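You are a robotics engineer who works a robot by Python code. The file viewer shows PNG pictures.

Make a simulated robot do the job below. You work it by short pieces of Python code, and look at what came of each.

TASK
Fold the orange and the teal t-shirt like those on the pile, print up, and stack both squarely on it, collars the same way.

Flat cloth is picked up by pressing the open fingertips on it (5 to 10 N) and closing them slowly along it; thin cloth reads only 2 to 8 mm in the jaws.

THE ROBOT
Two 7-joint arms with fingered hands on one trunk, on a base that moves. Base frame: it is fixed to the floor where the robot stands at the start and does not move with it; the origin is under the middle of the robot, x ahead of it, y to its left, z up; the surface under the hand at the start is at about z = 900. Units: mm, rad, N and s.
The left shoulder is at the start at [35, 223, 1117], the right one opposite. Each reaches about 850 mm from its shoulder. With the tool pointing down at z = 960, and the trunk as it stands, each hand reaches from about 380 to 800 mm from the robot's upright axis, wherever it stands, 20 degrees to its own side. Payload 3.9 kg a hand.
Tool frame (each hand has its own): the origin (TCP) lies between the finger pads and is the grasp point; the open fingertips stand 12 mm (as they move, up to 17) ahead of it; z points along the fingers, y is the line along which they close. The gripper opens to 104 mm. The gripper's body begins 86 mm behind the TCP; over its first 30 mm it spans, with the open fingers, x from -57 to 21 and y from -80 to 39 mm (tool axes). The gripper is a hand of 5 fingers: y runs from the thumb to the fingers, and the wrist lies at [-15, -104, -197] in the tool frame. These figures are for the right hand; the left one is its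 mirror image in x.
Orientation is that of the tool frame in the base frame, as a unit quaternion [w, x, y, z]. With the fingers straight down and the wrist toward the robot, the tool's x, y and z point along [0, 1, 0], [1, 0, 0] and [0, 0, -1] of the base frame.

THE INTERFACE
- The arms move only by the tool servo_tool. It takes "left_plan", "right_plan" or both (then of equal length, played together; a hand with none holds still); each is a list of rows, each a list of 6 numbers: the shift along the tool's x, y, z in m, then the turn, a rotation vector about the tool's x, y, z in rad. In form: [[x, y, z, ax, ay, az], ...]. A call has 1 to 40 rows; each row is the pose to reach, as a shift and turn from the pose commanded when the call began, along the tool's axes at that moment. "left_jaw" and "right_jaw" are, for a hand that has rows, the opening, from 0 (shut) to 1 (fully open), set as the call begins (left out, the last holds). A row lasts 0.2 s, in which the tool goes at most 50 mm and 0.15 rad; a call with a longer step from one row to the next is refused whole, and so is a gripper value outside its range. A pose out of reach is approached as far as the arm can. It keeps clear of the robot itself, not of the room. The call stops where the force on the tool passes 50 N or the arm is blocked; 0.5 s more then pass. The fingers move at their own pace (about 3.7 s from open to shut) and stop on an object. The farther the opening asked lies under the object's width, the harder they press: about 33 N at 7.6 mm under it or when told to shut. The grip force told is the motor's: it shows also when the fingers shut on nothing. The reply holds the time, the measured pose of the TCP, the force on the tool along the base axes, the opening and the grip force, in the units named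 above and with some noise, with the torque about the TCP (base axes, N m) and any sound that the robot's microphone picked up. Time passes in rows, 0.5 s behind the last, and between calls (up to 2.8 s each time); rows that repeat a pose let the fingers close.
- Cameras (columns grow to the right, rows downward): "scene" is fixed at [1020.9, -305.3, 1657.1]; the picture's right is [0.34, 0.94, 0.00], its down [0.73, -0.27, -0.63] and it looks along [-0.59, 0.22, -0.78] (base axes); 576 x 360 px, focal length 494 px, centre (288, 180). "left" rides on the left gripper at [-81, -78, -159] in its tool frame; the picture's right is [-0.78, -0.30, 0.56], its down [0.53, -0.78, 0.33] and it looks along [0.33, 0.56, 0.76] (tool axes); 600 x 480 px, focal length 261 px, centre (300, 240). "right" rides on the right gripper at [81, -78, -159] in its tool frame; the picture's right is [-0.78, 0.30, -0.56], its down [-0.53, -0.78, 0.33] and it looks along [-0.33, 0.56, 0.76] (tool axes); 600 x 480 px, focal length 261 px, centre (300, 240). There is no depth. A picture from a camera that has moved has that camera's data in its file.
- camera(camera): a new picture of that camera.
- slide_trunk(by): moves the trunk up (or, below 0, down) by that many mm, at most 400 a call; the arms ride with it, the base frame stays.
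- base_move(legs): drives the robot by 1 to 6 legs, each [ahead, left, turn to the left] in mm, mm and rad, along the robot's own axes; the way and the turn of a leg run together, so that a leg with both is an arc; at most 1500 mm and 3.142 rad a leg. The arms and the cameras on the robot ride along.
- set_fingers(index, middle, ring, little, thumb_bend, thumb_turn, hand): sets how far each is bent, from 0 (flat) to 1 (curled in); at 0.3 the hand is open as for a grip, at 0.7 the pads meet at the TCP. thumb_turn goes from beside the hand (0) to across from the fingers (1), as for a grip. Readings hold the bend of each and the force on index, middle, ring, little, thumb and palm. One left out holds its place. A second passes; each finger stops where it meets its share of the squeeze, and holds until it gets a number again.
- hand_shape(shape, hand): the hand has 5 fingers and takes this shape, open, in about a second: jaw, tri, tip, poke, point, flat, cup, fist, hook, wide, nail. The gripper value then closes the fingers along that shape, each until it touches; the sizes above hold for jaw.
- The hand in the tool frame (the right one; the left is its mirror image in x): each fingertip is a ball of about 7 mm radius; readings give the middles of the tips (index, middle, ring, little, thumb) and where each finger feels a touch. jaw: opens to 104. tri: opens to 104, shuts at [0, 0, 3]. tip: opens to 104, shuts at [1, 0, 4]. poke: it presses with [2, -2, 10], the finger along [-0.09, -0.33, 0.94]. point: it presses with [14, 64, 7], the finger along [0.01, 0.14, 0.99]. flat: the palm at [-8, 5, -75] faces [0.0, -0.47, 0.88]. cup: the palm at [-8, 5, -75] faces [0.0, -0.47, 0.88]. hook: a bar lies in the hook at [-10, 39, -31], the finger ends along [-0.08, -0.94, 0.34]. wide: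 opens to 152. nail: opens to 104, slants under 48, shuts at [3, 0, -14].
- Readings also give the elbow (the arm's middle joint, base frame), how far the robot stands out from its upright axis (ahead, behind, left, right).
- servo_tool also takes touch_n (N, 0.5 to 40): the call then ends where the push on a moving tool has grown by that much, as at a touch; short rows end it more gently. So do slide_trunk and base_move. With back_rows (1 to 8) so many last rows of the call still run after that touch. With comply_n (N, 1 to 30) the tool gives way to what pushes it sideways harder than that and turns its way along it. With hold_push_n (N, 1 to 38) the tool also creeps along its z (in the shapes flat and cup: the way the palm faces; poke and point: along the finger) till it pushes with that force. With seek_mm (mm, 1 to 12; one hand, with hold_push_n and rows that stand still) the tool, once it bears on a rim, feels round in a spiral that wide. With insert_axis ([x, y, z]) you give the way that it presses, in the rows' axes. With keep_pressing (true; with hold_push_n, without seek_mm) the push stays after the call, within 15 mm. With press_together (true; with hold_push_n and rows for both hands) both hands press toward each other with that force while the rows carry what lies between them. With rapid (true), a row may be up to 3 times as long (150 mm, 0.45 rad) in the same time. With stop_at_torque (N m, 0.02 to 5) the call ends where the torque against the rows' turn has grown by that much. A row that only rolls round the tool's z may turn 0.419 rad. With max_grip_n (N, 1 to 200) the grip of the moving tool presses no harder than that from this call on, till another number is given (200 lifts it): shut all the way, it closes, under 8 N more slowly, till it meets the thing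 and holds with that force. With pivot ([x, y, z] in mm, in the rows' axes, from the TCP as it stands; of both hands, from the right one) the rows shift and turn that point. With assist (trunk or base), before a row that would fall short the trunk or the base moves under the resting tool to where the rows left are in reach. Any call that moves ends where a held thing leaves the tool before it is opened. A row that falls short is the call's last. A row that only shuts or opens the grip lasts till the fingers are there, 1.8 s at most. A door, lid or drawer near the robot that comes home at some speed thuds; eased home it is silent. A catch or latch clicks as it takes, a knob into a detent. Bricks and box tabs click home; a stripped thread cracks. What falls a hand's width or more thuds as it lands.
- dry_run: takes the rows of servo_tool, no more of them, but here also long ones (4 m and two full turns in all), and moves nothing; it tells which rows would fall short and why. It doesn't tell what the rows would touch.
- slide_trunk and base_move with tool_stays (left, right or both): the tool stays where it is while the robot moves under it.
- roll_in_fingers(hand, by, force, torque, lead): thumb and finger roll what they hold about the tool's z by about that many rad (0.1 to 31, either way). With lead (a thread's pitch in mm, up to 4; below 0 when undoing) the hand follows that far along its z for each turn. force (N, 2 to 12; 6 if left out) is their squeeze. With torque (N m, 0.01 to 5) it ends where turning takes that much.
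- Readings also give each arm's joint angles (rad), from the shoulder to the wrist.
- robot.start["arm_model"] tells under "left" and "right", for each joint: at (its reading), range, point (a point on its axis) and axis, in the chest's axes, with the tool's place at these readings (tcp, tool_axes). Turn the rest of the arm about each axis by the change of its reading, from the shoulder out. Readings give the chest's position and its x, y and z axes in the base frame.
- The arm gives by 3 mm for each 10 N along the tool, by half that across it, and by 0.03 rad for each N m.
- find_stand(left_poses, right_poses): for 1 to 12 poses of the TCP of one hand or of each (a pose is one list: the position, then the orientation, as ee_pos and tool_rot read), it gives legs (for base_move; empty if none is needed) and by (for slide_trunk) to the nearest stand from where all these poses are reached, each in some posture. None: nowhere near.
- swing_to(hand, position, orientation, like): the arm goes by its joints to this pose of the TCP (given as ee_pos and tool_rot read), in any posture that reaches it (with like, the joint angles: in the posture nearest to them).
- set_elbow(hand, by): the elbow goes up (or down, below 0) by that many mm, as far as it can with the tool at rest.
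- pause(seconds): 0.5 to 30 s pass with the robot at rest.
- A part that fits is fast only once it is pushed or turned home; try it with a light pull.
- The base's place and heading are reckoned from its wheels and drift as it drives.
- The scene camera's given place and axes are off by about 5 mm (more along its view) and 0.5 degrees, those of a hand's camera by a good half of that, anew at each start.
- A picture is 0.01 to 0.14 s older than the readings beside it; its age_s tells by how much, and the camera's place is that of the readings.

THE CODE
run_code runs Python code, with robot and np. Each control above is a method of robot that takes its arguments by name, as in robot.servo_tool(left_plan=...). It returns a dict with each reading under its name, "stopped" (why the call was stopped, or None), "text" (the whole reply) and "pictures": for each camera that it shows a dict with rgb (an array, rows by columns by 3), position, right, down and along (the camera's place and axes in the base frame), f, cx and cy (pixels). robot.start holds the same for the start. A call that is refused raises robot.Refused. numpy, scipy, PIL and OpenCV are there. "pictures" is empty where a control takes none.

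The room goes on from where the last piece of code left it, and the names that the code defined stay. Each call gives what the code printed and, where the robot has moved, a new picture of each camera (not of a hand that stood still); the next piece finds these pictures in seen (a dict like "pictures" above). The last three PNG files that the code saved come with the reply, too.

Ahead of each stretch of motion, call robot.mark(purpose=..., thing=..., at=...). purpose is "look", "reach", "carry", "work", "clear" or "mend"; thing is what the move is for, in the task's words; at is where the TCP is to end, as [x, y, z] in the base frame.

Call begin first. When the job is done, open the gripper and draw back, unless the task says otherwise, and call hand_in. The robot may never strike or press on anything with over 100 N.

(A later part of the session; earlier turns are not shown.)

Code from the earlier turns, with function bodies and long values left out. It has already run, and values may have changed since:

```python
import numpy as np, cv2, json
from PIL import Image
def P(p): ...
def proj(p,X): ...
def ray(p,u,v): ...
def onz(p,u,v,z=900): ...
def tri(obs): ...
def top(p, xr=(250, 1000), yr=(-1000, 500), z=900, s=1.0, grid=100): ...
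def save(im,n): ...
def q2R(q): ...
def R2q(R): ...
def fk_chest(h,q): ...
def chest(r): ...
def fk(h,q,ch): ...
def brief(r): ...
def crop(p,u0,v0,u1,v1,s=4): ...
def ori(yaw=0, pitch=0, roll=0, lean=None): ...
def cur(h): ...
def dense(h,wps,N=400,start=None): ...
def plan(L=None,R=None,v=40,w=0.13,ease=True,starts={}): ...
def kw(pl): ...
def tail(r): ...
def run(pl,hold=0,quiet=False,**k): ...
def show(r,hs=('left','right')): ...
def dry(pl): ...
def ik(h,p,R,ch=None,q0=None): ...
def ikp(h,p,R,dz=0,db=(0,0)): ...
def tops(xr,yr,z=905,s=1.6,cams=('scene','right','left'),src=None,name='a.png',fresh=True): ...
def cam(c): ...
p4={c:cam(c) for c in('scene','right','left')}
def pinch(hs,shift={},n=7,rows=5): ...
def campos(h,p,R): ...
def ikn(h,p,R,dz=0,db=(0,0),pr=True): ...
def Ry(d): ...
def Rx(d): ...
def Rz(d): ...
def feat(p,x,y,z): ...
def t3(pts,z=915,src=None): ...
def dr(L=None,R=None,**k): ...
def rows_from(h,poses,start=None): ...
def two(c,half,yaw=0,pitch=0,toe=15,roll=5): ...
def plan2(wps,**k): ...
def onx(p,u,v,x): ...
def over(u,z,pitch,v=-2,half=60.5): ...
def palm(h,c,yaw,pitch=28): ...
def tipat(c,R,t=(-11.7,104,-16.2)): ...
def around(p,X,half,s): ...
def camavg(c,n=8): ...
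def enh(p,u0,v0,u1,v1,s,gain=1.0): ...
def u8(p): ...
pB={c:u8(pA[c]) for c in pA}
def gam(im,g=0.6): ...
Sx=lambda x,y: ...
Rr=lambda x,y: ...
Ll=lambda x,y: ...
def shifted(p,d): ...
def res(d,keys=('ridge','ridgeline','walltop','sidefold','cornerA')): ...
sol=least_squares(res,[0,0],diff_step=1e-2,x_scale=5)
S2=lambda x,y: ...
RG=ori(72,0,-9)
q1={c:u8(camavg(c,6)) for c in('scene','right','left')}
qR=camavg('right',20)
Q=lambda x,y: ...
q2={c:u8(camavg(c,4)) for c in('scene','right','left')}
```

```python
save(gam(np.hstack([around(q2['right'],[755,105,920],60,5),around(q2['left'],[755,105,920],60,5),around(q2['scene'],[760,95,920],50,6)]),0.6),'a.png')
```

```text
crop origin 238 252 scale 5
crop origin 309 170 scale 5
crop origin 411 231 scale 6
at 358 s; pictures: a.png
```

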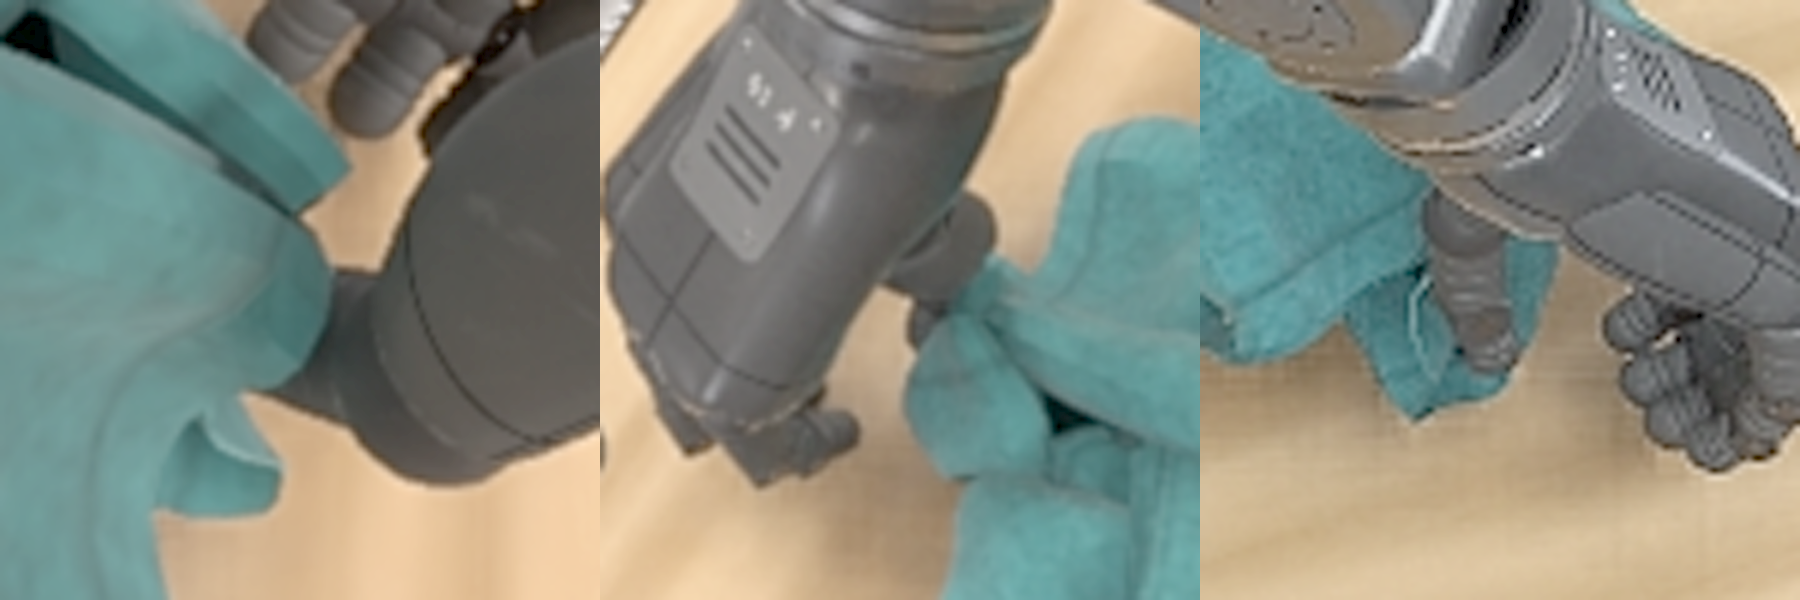

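```python
robot.mark(purpose='reach',thing='teal t-shirt (hem corner)',at=[748,118,917])
pl=plan(R=[([748,118,917],RG)],v=2,ease=False)
r=run(pl,hold=3,right_jaw=0)
robot.mark(purpose='work',thing='teal t-shirt (lift by the hem to open it out)',at=[765,135,965])
r=run(plan(R=[([765,135,965],RG)],v=20))
q3={c:u8(camavg(c,4)) for c in('scene','right','left')}
X=[760,120,940]
save(gam(np.hstack([around(q3['right'],X,100,3),around(q3['left'],X,75,4),around(q3['scene'],X,60,5)]),0.6),'a.png')
```

```text
t 359.8 stopped None chest z 1190.5 [('left_mean force', [-0.68, 0.91, 0.13]), ('right_mean force', [0.3, 0.2, -0.44]), ("right joints allow a turn about the tool's z of", [1.745, -0.349])]
  right [748.7, 117.5, 917.1] F [0.3, 0.3, -0.4] w 0.0 g 29.8 ff [0.0, 0.0, 0.1, 0.0, 0.0, 0.1] q [1.42, 0.0, -1.46, 0.79, 1.59, -0.89, -0.61] el [472.0, -178.0, 1135.0]
t 361.3 stopped None chest z 1190.5 [("right joints allow a turn about the tool's z of", [1.571, -0.175])]
  right [764.0, 135.3, 964.8] F [0.5, 0.4, -0.1] w 0.0 g 15.6 ff [0.0, 0.0, 0.0, 0.0, 0.0, 0.1] q [1.5, -0.1, -1.4, 0.62, 1.62, -0.97, -0.68] el [472.0, -144.0, 1161.0]
crop origin 169 209 scale 3
crop origin 280 157 scale 4
crop origin 418 211 scale 5
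at 362 s; pictures: scene, right, a.png
```

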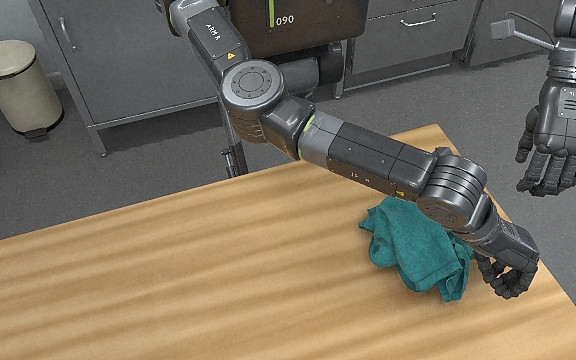

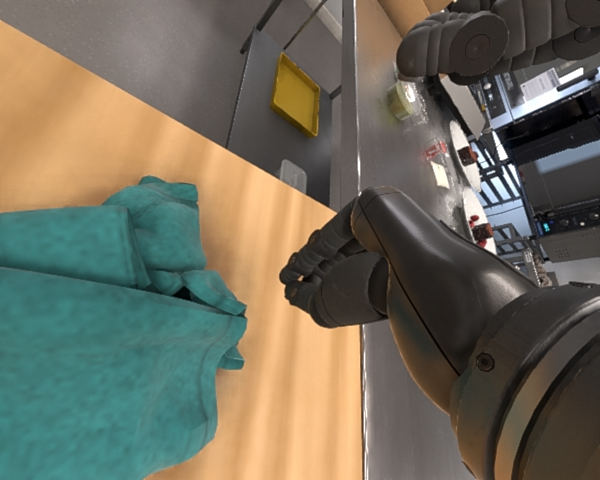

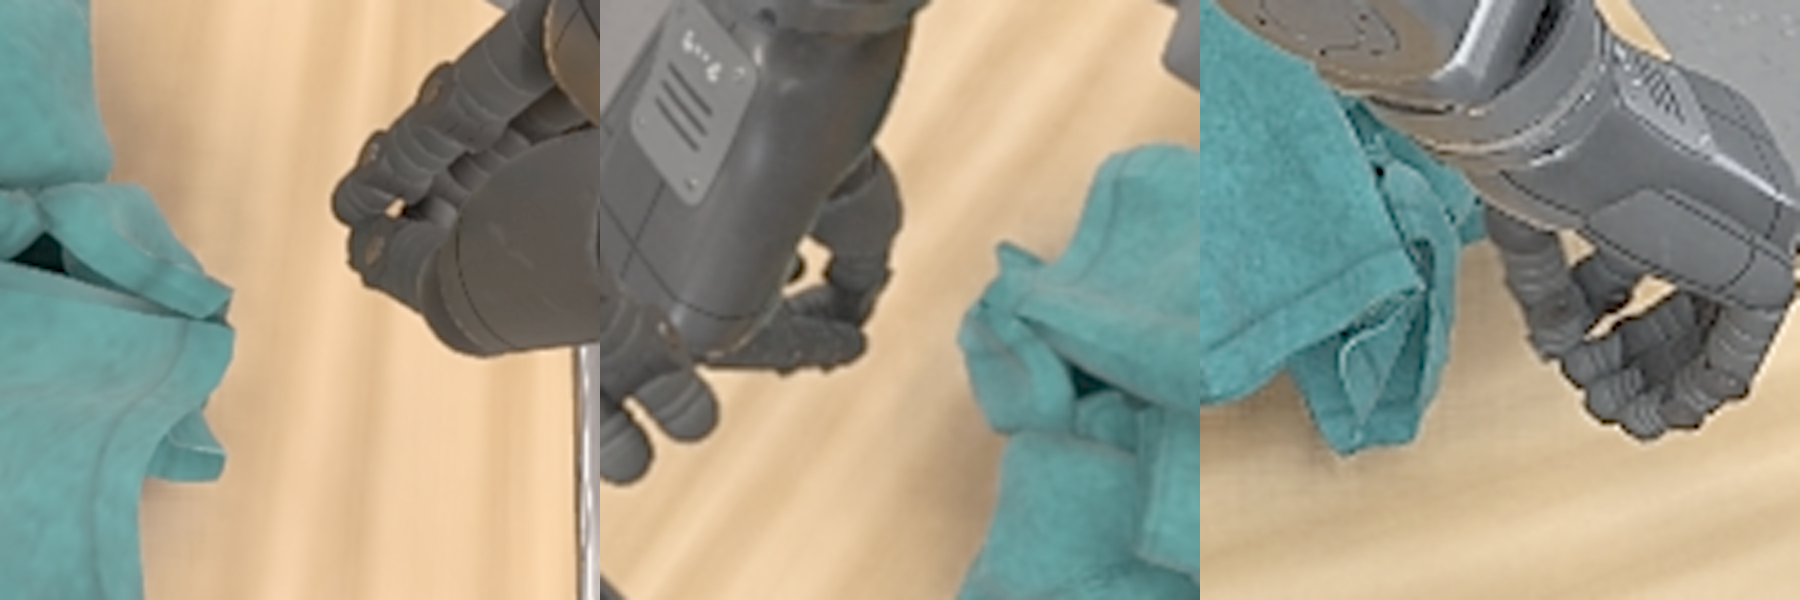

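```python
qS=shifted(q3['scene'],sol.x)
tops((620,800),(-30,170),z=915,s=3.2,cams=('scene','right','left'),src=dict(scene=qS,right=q3['right'],left=q3['left']))
im=np.array(Image.open('a.png')); save(gam(im,0.7),'a.png')
# any glimpse of the print?
ims=[]
for p in (pB['right'],pB['left'],q1['right'],q2['right'],q3['right'],p4['right']):
    hsv=cv2.cvtColor(np.ascontiguousarray(p['rgb']),cv2.COLOR_RGB2HSV); m=((hsv[...,0]>75)&(hsv[...,0]<100)&(hsv[...,1]>90)).astype('u1')
    n,lab,st,_=cv2.connectedComponentsWithStats(m); k=1+np.argmax(st[1:,4]); m=(lab==k).astype('u1')
    f=cv2.morphologyEx(m,cv2.MORPH_CLOSE,np.ones((7,7),'u1')); f=cv2.erode(f,np.ones((5,5),'u1'))
    ys,xs=np.nonzero((f>0)&(m==0)); print(len(ys),[(int(x),int(y),p['rgb'][y,x].tolist()) for x,y in list(zip(xs,ys))[::max(1,len(ys)//5)]])
```

```text
289 [(136, 183, [98, 150, 147]), (76, 246, [80, 122, 119]), (162, 313, [80, 119, 111]), (155, 319, [81, 121, 113]), (88, 330, [69, 104, 99]), (101, 337, [58, 87, 82])]
255 [(487, 209, [96, 148, 144]), (379, 240, [83, 127, 125]), (406, 250, [73, 113, 111]), (431, 303, [69, 99, 97]), (463, 309, [70, 102, 100])]
558 [(156, 175, [82, 126, 123]), (178, 257, [65, 100, 98]), (233, 282, [50, 69, 67]), (9, 405, [92, 128, 122]), (59, 410, [86, 133, 126]), (1, 428, [97, 135, 130])]
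774 [(178, 147, [90, 132, 129]), (236, 242, [69, 95, 92]), (239, 265, [66, 101, 100]), (263, 276, [76, 109, 107]), (289, 308, [48, 72, 67]), (213, 414, [73, 111, 109])]
514 [(160, 199, [75, 116, 113]), (11, 269, [70, 102, 101]), (179, 276, [59, 91, 88]), (175, 298, [62, 93, 91]), (215, 311, [48, 73, 71]), (205, 424, [76, 115, 111])]
912 [(339, 0, [91, 136, 132]), (375, 16, [104, 150, 146]), (339, 31, [66, 98, 95]), (329, 45, [80, 122, 116]), (347, 62, [53, 70, 58]), (366, 84, [78, 119, 115])]
at 362 s; pictures: a.png
```

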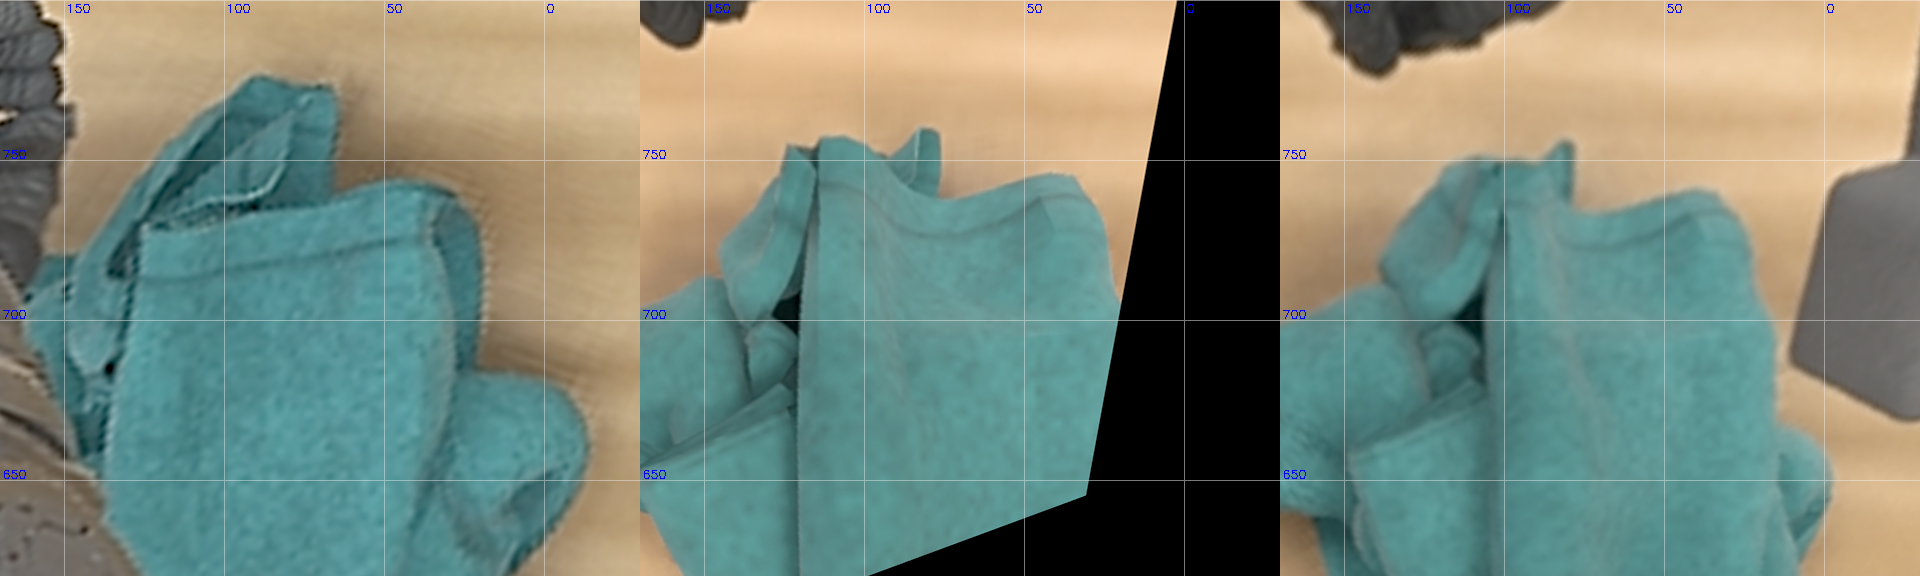

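```python
robot.mark(purpose='mend',thing='teal t-shirt (grip the hem after an empty pinch)',at=[724,33,916])
RG=ori(72,0,-6)
r=run(plan(R=[([735,60,975],RG),([724,33,955],RG),([724,33,920],RG)],v=30),right_jaw=0.38)
r=pinch(['right'],{},n=6,rows=4)
robot.mark(purpose='work',thing='teal t-shirt (lift by the hem to open it out)',at=[725,15,975])
r=run(plan(R=[([725,15,975],RG)],v=25))
```

```text
t 363.9 stopped None chest z 1190.7 [("right joints allow a turn about the tool's z of", [2.618, -0.698])]
  right [723.3, 32.1, 920.4] F [0.4, 0.3, -0.5] w 40.5 g 0.1 ff [0.0, 0.1, 0.1, 0.0, 0.0, 0.1] q [1.41, 0.3, -1.46, 1.13, 1.61, -0.92, -0.55] el [462.0, -274.0, 1132.0]
t 365.2 stopped None chest z 1190.7 [('left_mean force', [-0.73, 0.68, 0.04]), ('right_mean force', [0.2, 0.42, 0.52]), ('right_touch', [[9.6, 26.9, 12.5], None, None, None, None]), ("right joints allow a turn about the tool's z of", [2.618, -0.698])]
  right [724.8, 32.6, 911.9] F [-0.5, 0.6, 3.8] w 40.1 g 0.0 ff [4.0, 0.0, 0.0, 0.0, 0.1, 0.0] q [1.39, 0.29, -1.46, 1.11, 1.6, -0.91, -0.57] el [462.0, -271.0, 1127.0]
t 369.2 stopped None chest z 1190.7 [('left_mean force', [-0.75, 0.68, 0.07]), ('right_mean force', [0.8, -0.65, 6.57]), ('right_touch', [[10.5, 8.1, 12.1], None, None, None, None]), ("right joints allow a turn about the tool's z of", [2.618, -0.698])]
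  right [725.7, 31.9, 912.7] F [1.3, -0.9, 5.2] w 0.0 g 33.1 ff [5.2, 0.1, 0.1, 0.1, 0.0, 0.0] q [1.39, 0.29, -1.45, 1.11, 1.6, -0.91, -0.57] el [462.0, -271.0, 1127.0]
t 370.9 stopped None chest z 1190.7 [("right joints allow a turn about the tool's z of", [2.793, -0.698])]
  right [724.4, 15.2, 971.4] F [0.3, 0.4, -0.7] w 0.0 g 14.8 ff [0.1, 0.0, 0.0, 0.0, 0.1, 0.0] q [1.48, 0.34, -1.41, 1.17, 1.62, -1.02, -0.53] el [462.0, -287.0, 1155.0]
at 371 s; pictures: scene, right
```

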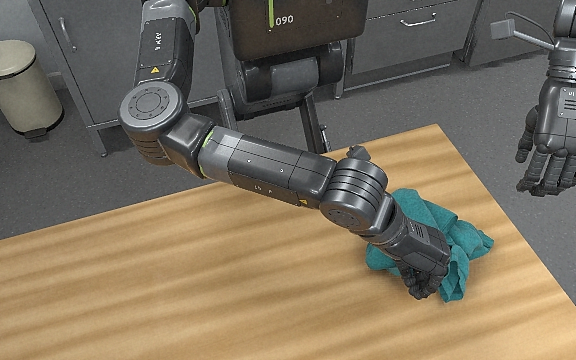

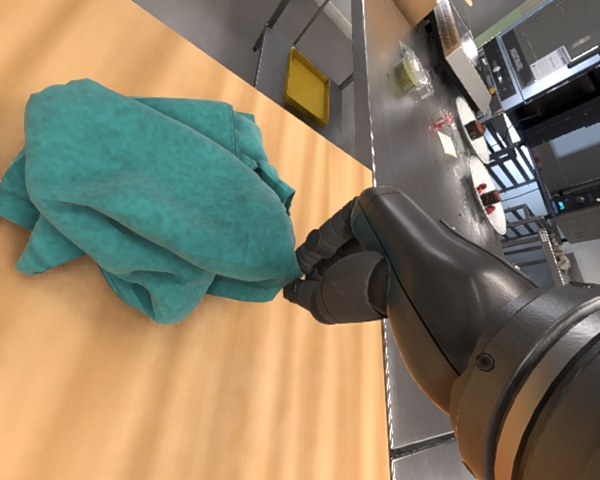

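```python
q4={c:u8(camavg(c,4)) for c in('scene','right','left')}
X=[724,25,950]
save(gam(np.hstack([around(q4['right'],[724,15,971],60,5),around(q4['left'],X,75,4),around(q4['scene'],X,60,5)]),0.6),'a.png')
r=robot.camera(camera='right'); print({k:r[k] for k in r if k.startswith('right')})
```

```text
crop origin 235 228 scale 5
crop origin 342 105 scale 4
crop origin 357 207 scale 5
{}
at 371 s; pictures: a.png
```

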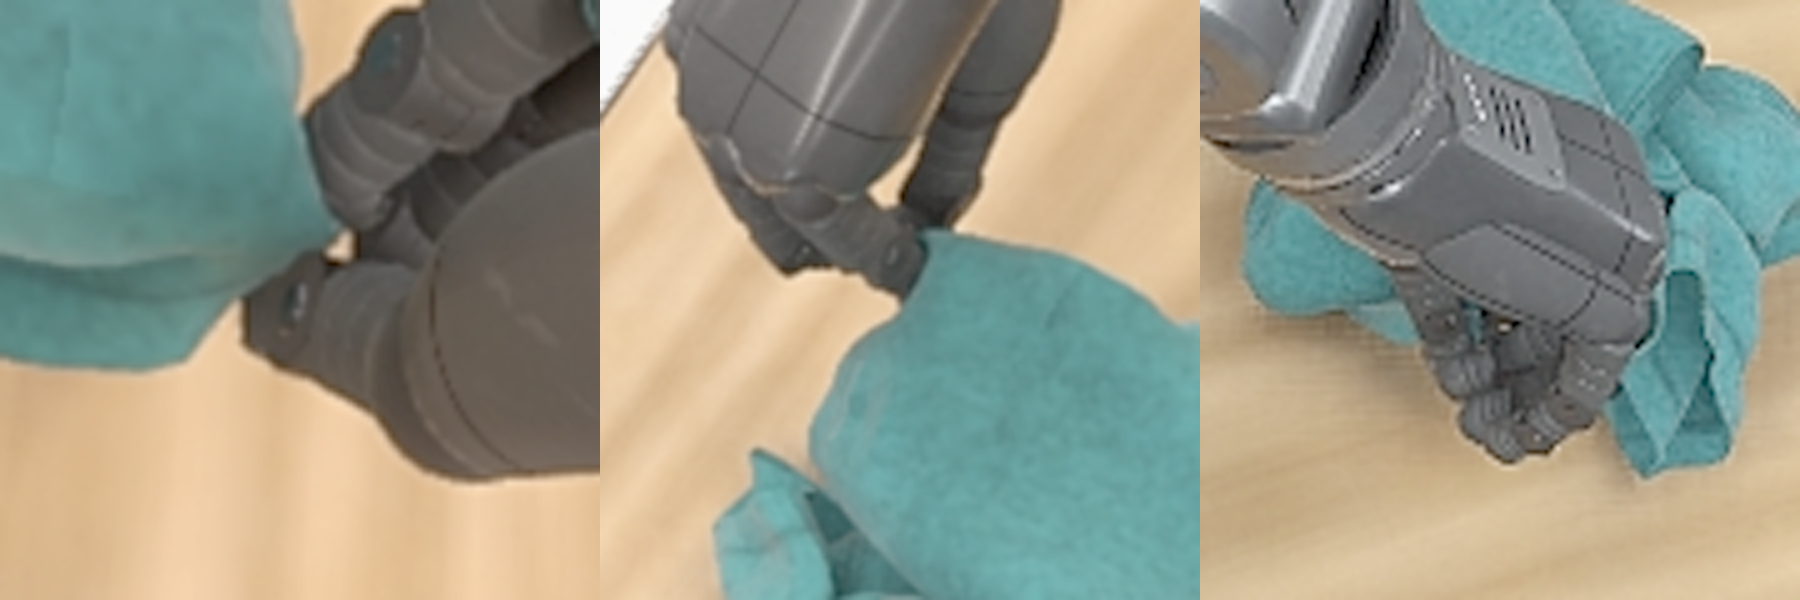

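```python
robot.mark(purpose='work',thing='teal t-shirt (lift by the hem to open it out)',at=[695,10,1070])
r=run(plan(R=[([695,10,1070],ori(62,0,-3))],v=25))
q4={c:u8(camavg(c,4)) for c in('scene','right','left')}
save(gam(np.hstack([q4['right']['rgb'],q4['left']['rgb']]),0.6).repeat(1,0),'a.png')
```

```text
t 372.6 stopped None chest z 1191.7 [("right joints allow a turn about the tool's z of", [2.793, -1.047])]
  right [695.4, 10.2, 1069.3] F [0.5, -0.1, -0.9] w 0.0 g 14.8 ff [0.0, 0.1, 0.0, 0.0, 0.0, 0.0] q [1.64, 0.42, -1.38, 1.35, 1.62, -1.13, -0.18] el [456.0, -311.0, 1207.0]
at 373 s; pictures: scene, right, a.png
```

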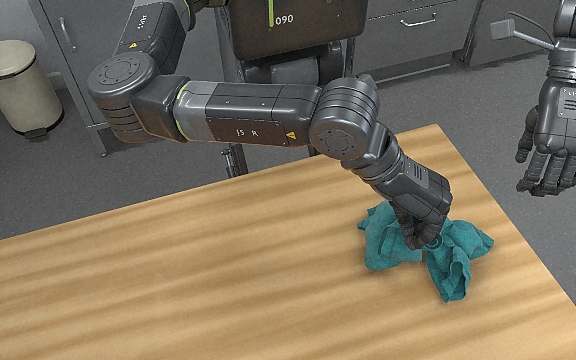

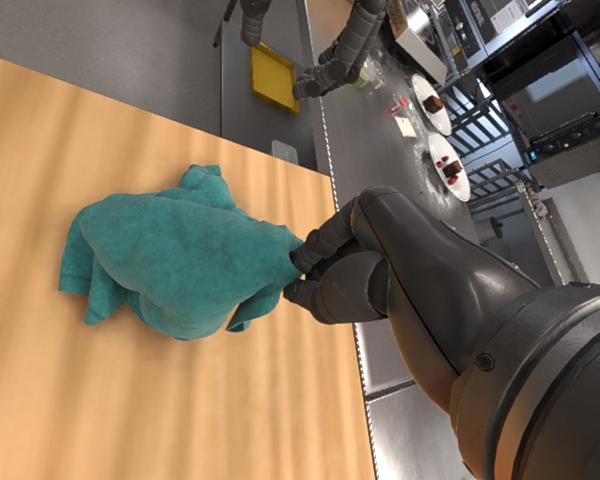

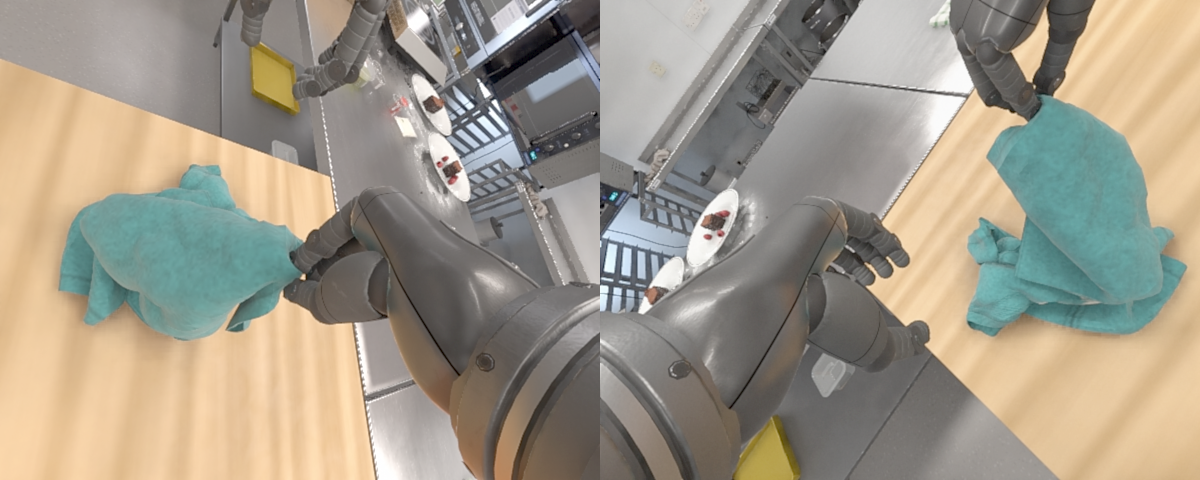

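```python
q4={c:camavg(c,12) for c in('scene','right','left')}; q4={c:u8(q4[c]) for c in q4}
save(gam(crop(q4['left'],350,80,600,350,5),0.6),'a.png')
save(gam(crop(q4['scene'],345,180,510,315,7),0.6),'b.png')
save(gam(crop(q4['right'],45,150,335,350,5),0.6),'c.png')
```

```text
at 373 s; pictures: a.png, b.png, c.png
```

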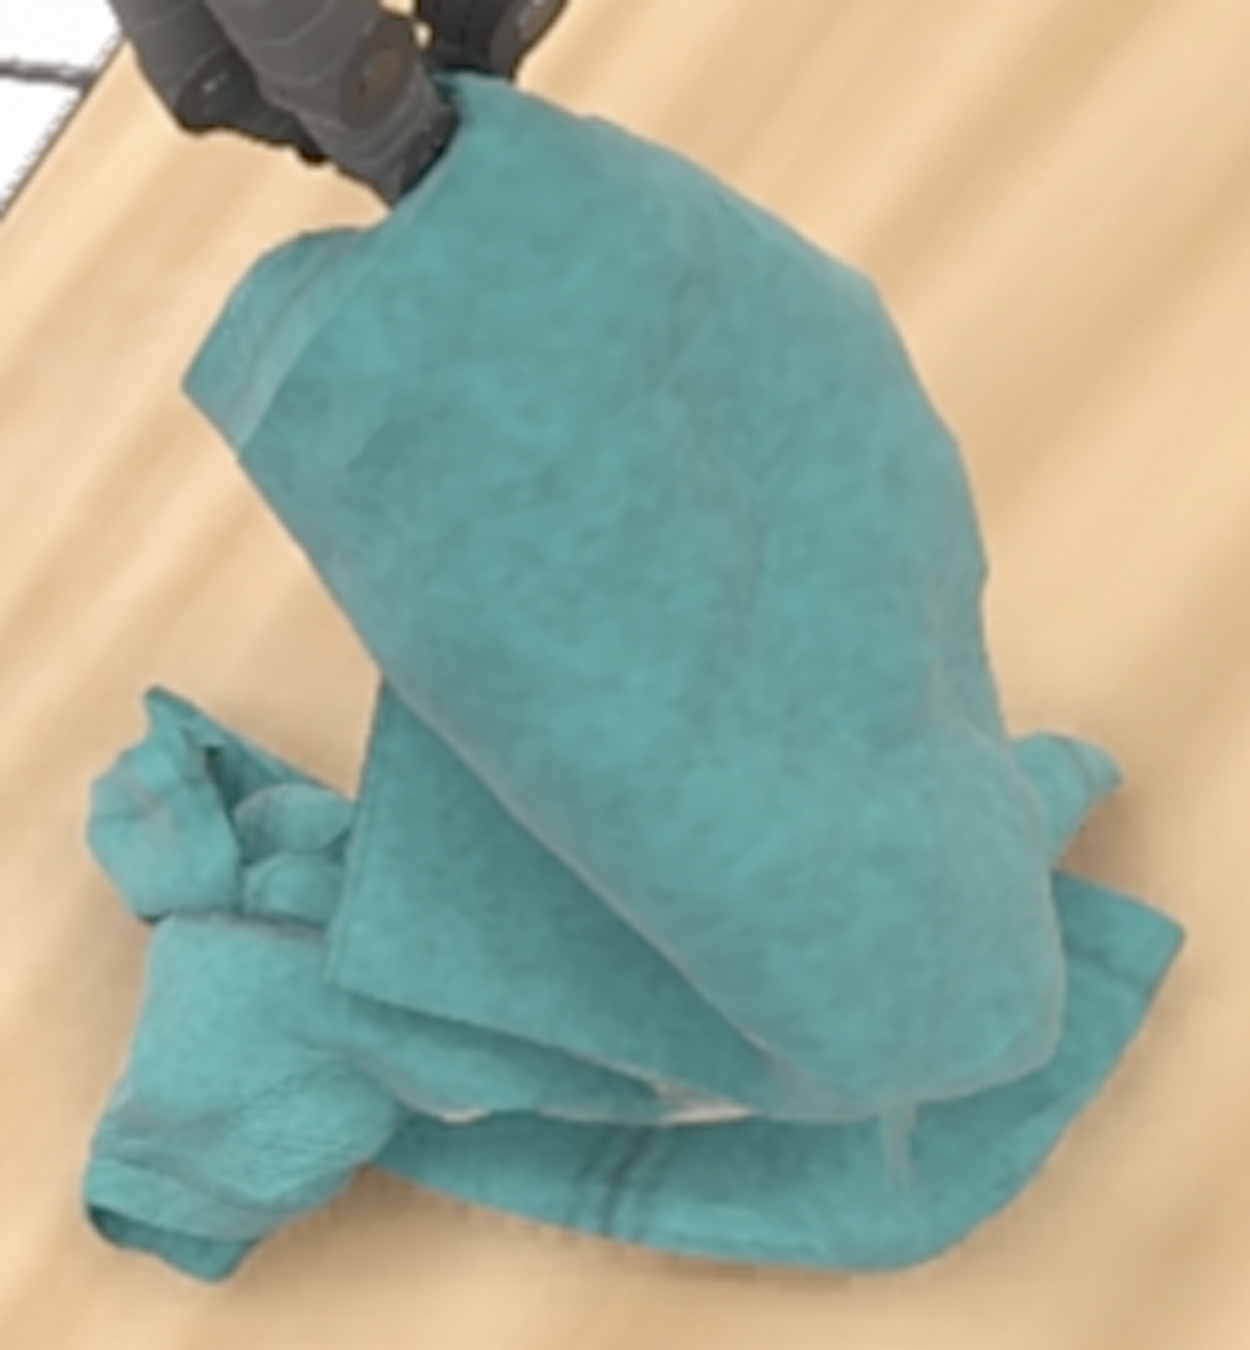

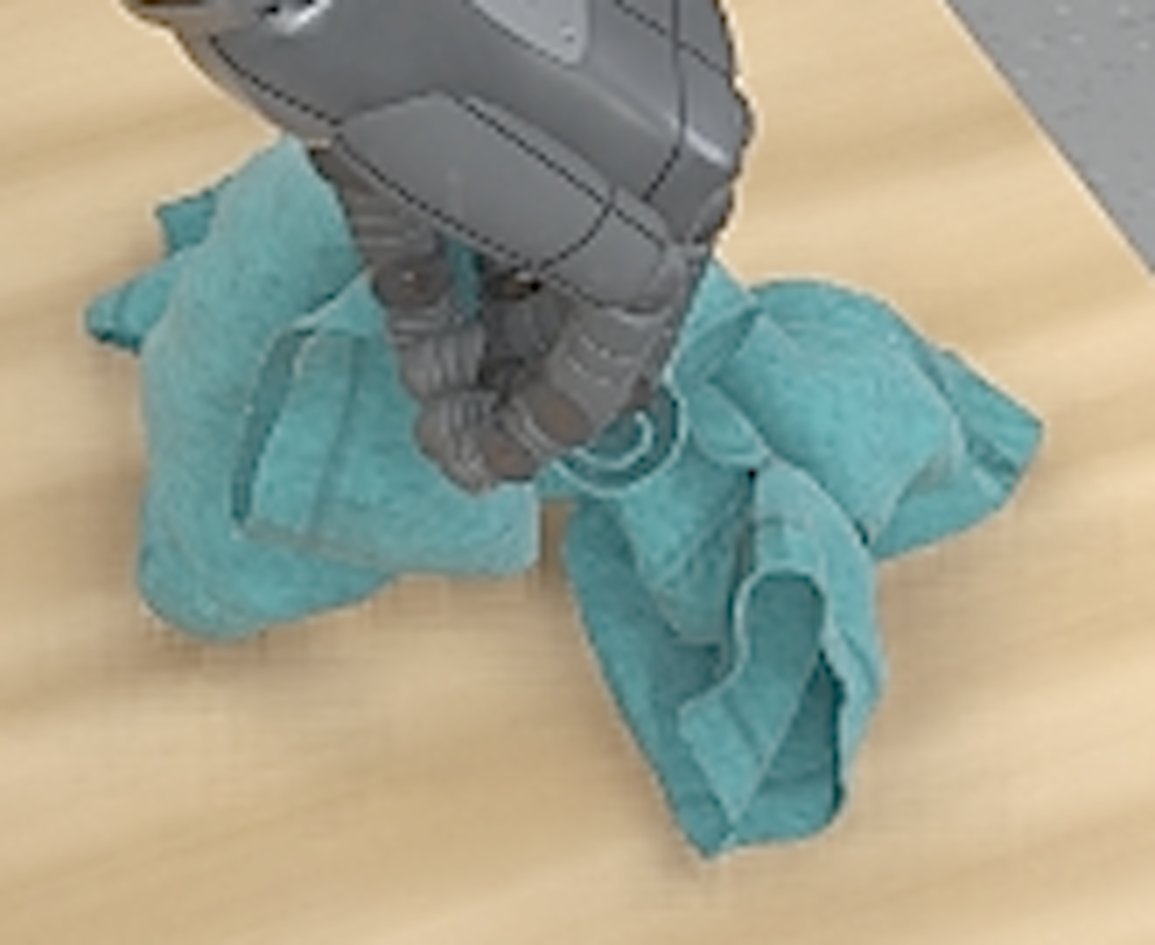

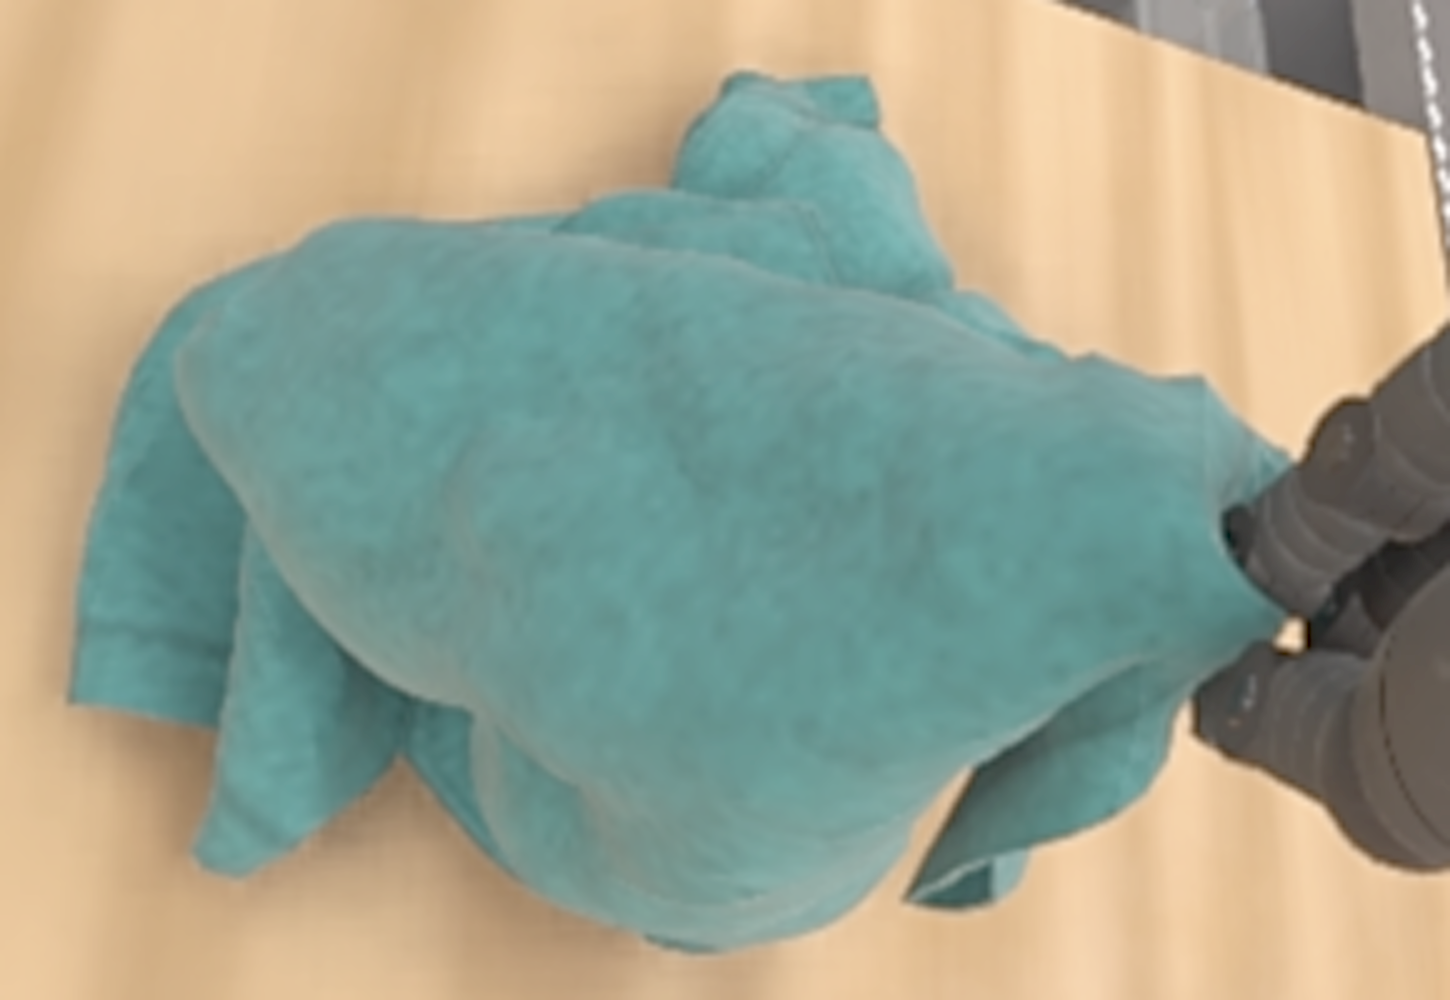

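```python
qS=shifted(q4['scene'],sol.x)
print(tri([(qS,345+240/7,180+525/7),(q4['right'],45+905/5,150+900/5)]))
robot.mark(purpose='work',thing='teal t-shirt (lift by the hem to open it out)',at=[660,-10,1270])
r=run(plan(R=[([660,-10,1270],ori(50,10,0))],v=28))
q5={c:u8(camavg(c,8)) for c in('scene','right','left')}
save(gam(crop(q5['left'],300,0,600,400,3),0.6),'a.png')
save(gam(crop(q5['scene'],300,100,520,330,5),0.6),'b.png')
save(gam(crop(q5['right'],60,120,340,400,4),0.6),'c.png')
```

```text
(array([682.42595451, -14.46843316, 966.2654428 ]), [[0.9, -0.1], [-0.7, 1.5]])
t 375.6 stopped None chest z 1189.9 [("right joints allow a turn about the tool's z of", [2.443, -1.222])]
  right [659.4, -10.9, 1270.4] F [0.4, 0.0, -0.9] w 0.0 g 33.7 ff [0.0, 0.1, 0.0, 0.1, 0.0, 0.0] q [1.94, 0.5, -1.25, 1.4, 1.71, -1.27, 0.13] el [425.0, -338.0, 1295.0]
at 379 s; pictures: scene, right, a.png, b.png, c.png
```

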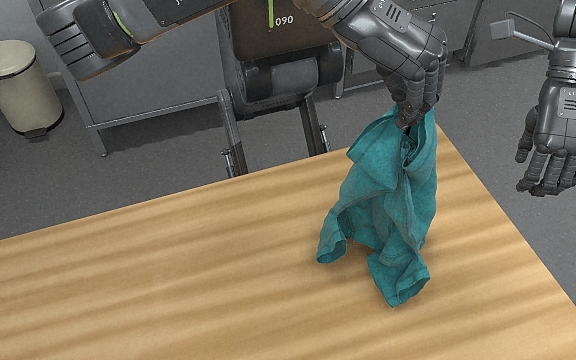

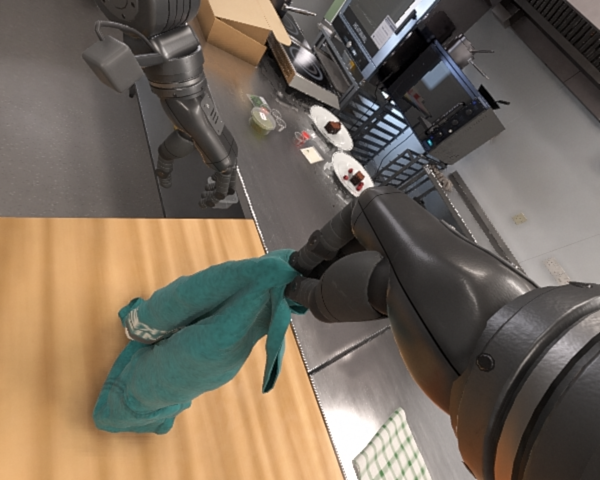

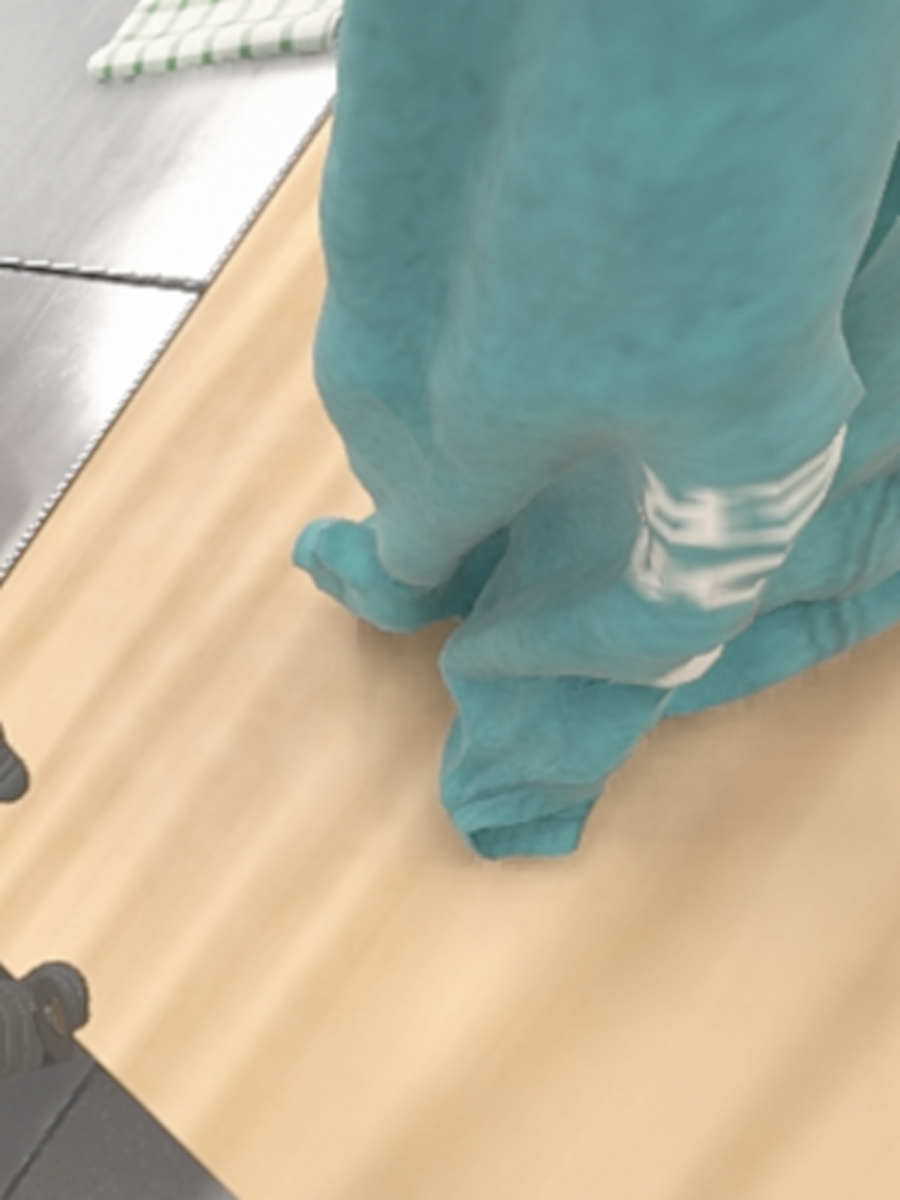

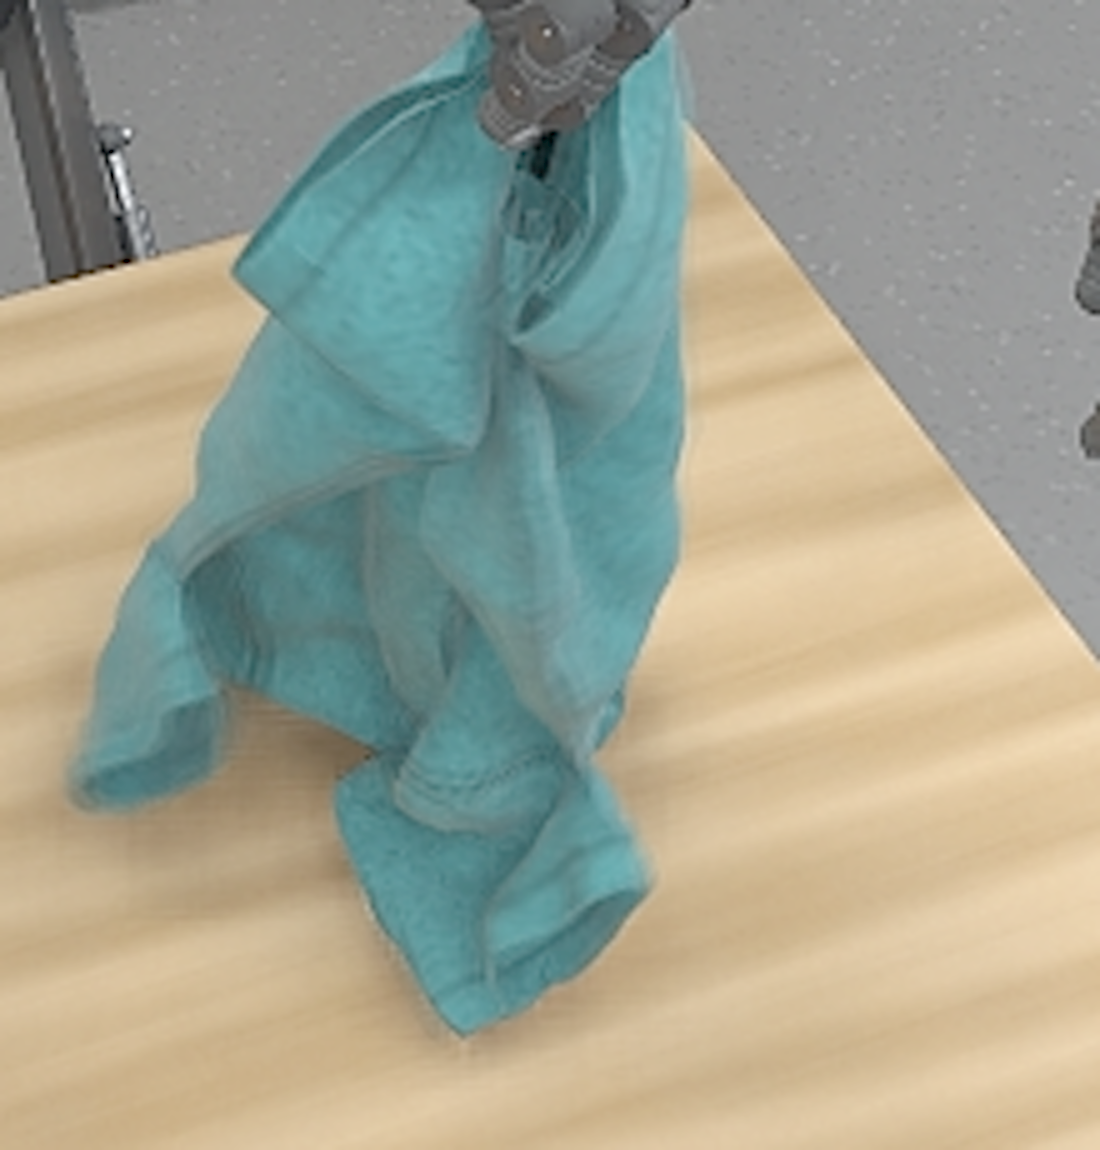

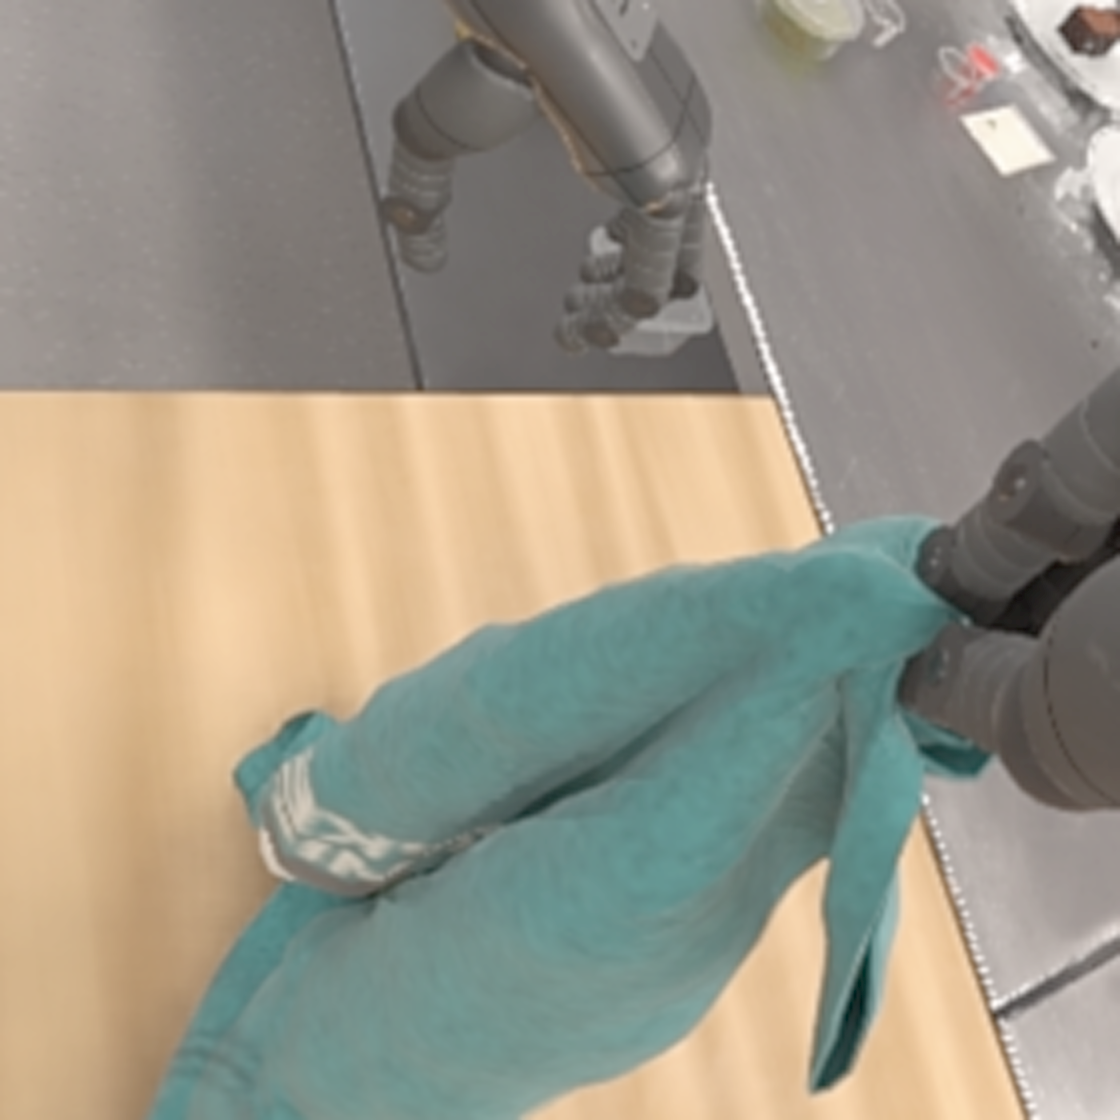

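```python
def reg(p): return shifted(p,sol.x)
qS=reg(q5['scene']); Sx5=lambda x,y:(qS,300+x/5,100+y/5); R5=lambda x,y:(q5['right'],60+x/4,120+y/4)
tcp=cur('right')[0]
for n,o in dict(C1=[Sx5(233,270),R5(815,1090)],C2=[Sx5(515,343),R5(978,775)]).items():
    X,e=tri(o); print(n,X.round(),e,(X-tcp).round(),np.degrees(np.arctan2(*(X-tcp)[1::-1])).round())
for z in (1300,1380):
  for yw in (-40,-60,-75):
    ikn('right',[660,-40,z],ori(yw,10,0))
print(dr(R=[([660,-40,1380],ori(-65,10,0))]))
for ph in (-40,-60):
    ikn('left',[610,20,1280],ori(ph+90,0,-70))
print(dr(L=[([540,130,1300],ori(35,0,-70))]))
```

```text
C1 [ 650.  -78. 1198.] [[3.1, -0.0], [-0.5, 5.5]] [ -9. -67. -73.] -98.0
C2 [ 706.  -31. 1214.] [[4.1, -1.0], [-0.4, 5.2]] [ 47. -20. -56.] -23.0
right [660, -40, 1300] err 0.0 margin 0.22 [ 2.4   0.12 -1.85  1.22  1.54 -1.78  1.58] el [ 382. -213. 1421.] wr [ 545.   37. 1476.]
right [660, -40, 1300] err 0.0 margin 0.06 [ 2.39 -0.06 -1.98  0.95  1.63 -1.95  1.72] el [ 385. -154. 1415.] wr [ 578.   71. 1476.]
right [660, -40, 1300] err 0.0 margin 0.00 [ 2.4  -0.27 -2.33  0.64  1.93 -2.01  1.73] el [ 379.  -93. 1403.] wr [ 610.   89. 1476.]
right [660, -40, 1380] err 0.0 margin 0.15 [ 2.46  0.01 -1.81  0.89  1.52 -1.86  1.33] el [ 369. -177. 1434.] wr [ 545.   37. 1556.]
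right [660, -40, 1380] err 0.0 margin 0.00 [ 2.42 -0.24 -2.04  0.47  1.61 -2.01  1.36] el [ 371.  -97. 1413.] wr [ 578.   71. 1556.]
right [660, -40, 1380] err 24.0 margin 0.00 [ 2.47 -0.35 -2.57  0.42  2.09 -2.01  1.49] el [ 361.  -72. 1411.] wr [ 589.   77. 1543.]
(16, ["right hand would fall short: row 16 (row 16: the arm would meet the robot's body; short by 4.0 mm and 0.07 rad; the last pose is in reach with the trunk moved by 50.0 mm; with assist the robot looks for a place from which the rows"])
left [610, 20, 1280] err 0.0 margin 0.15 [ 1.83  0.37 -1.27  2.13  0.62 -1.86  2.79] el [ 456.  352. 1265.] wr [ 397.   62. 1333.]
left [610, 20, 1280] err 0.0 margin 0.34 [ 1.57  0.51 -0.99  2.17  0.66 -1.51  2.41] el [ 447.  398. 1189.] wr [ 424.  133. 1333.]
(13, ['every row is in reach'])
at 379 s; pictures: scene
```

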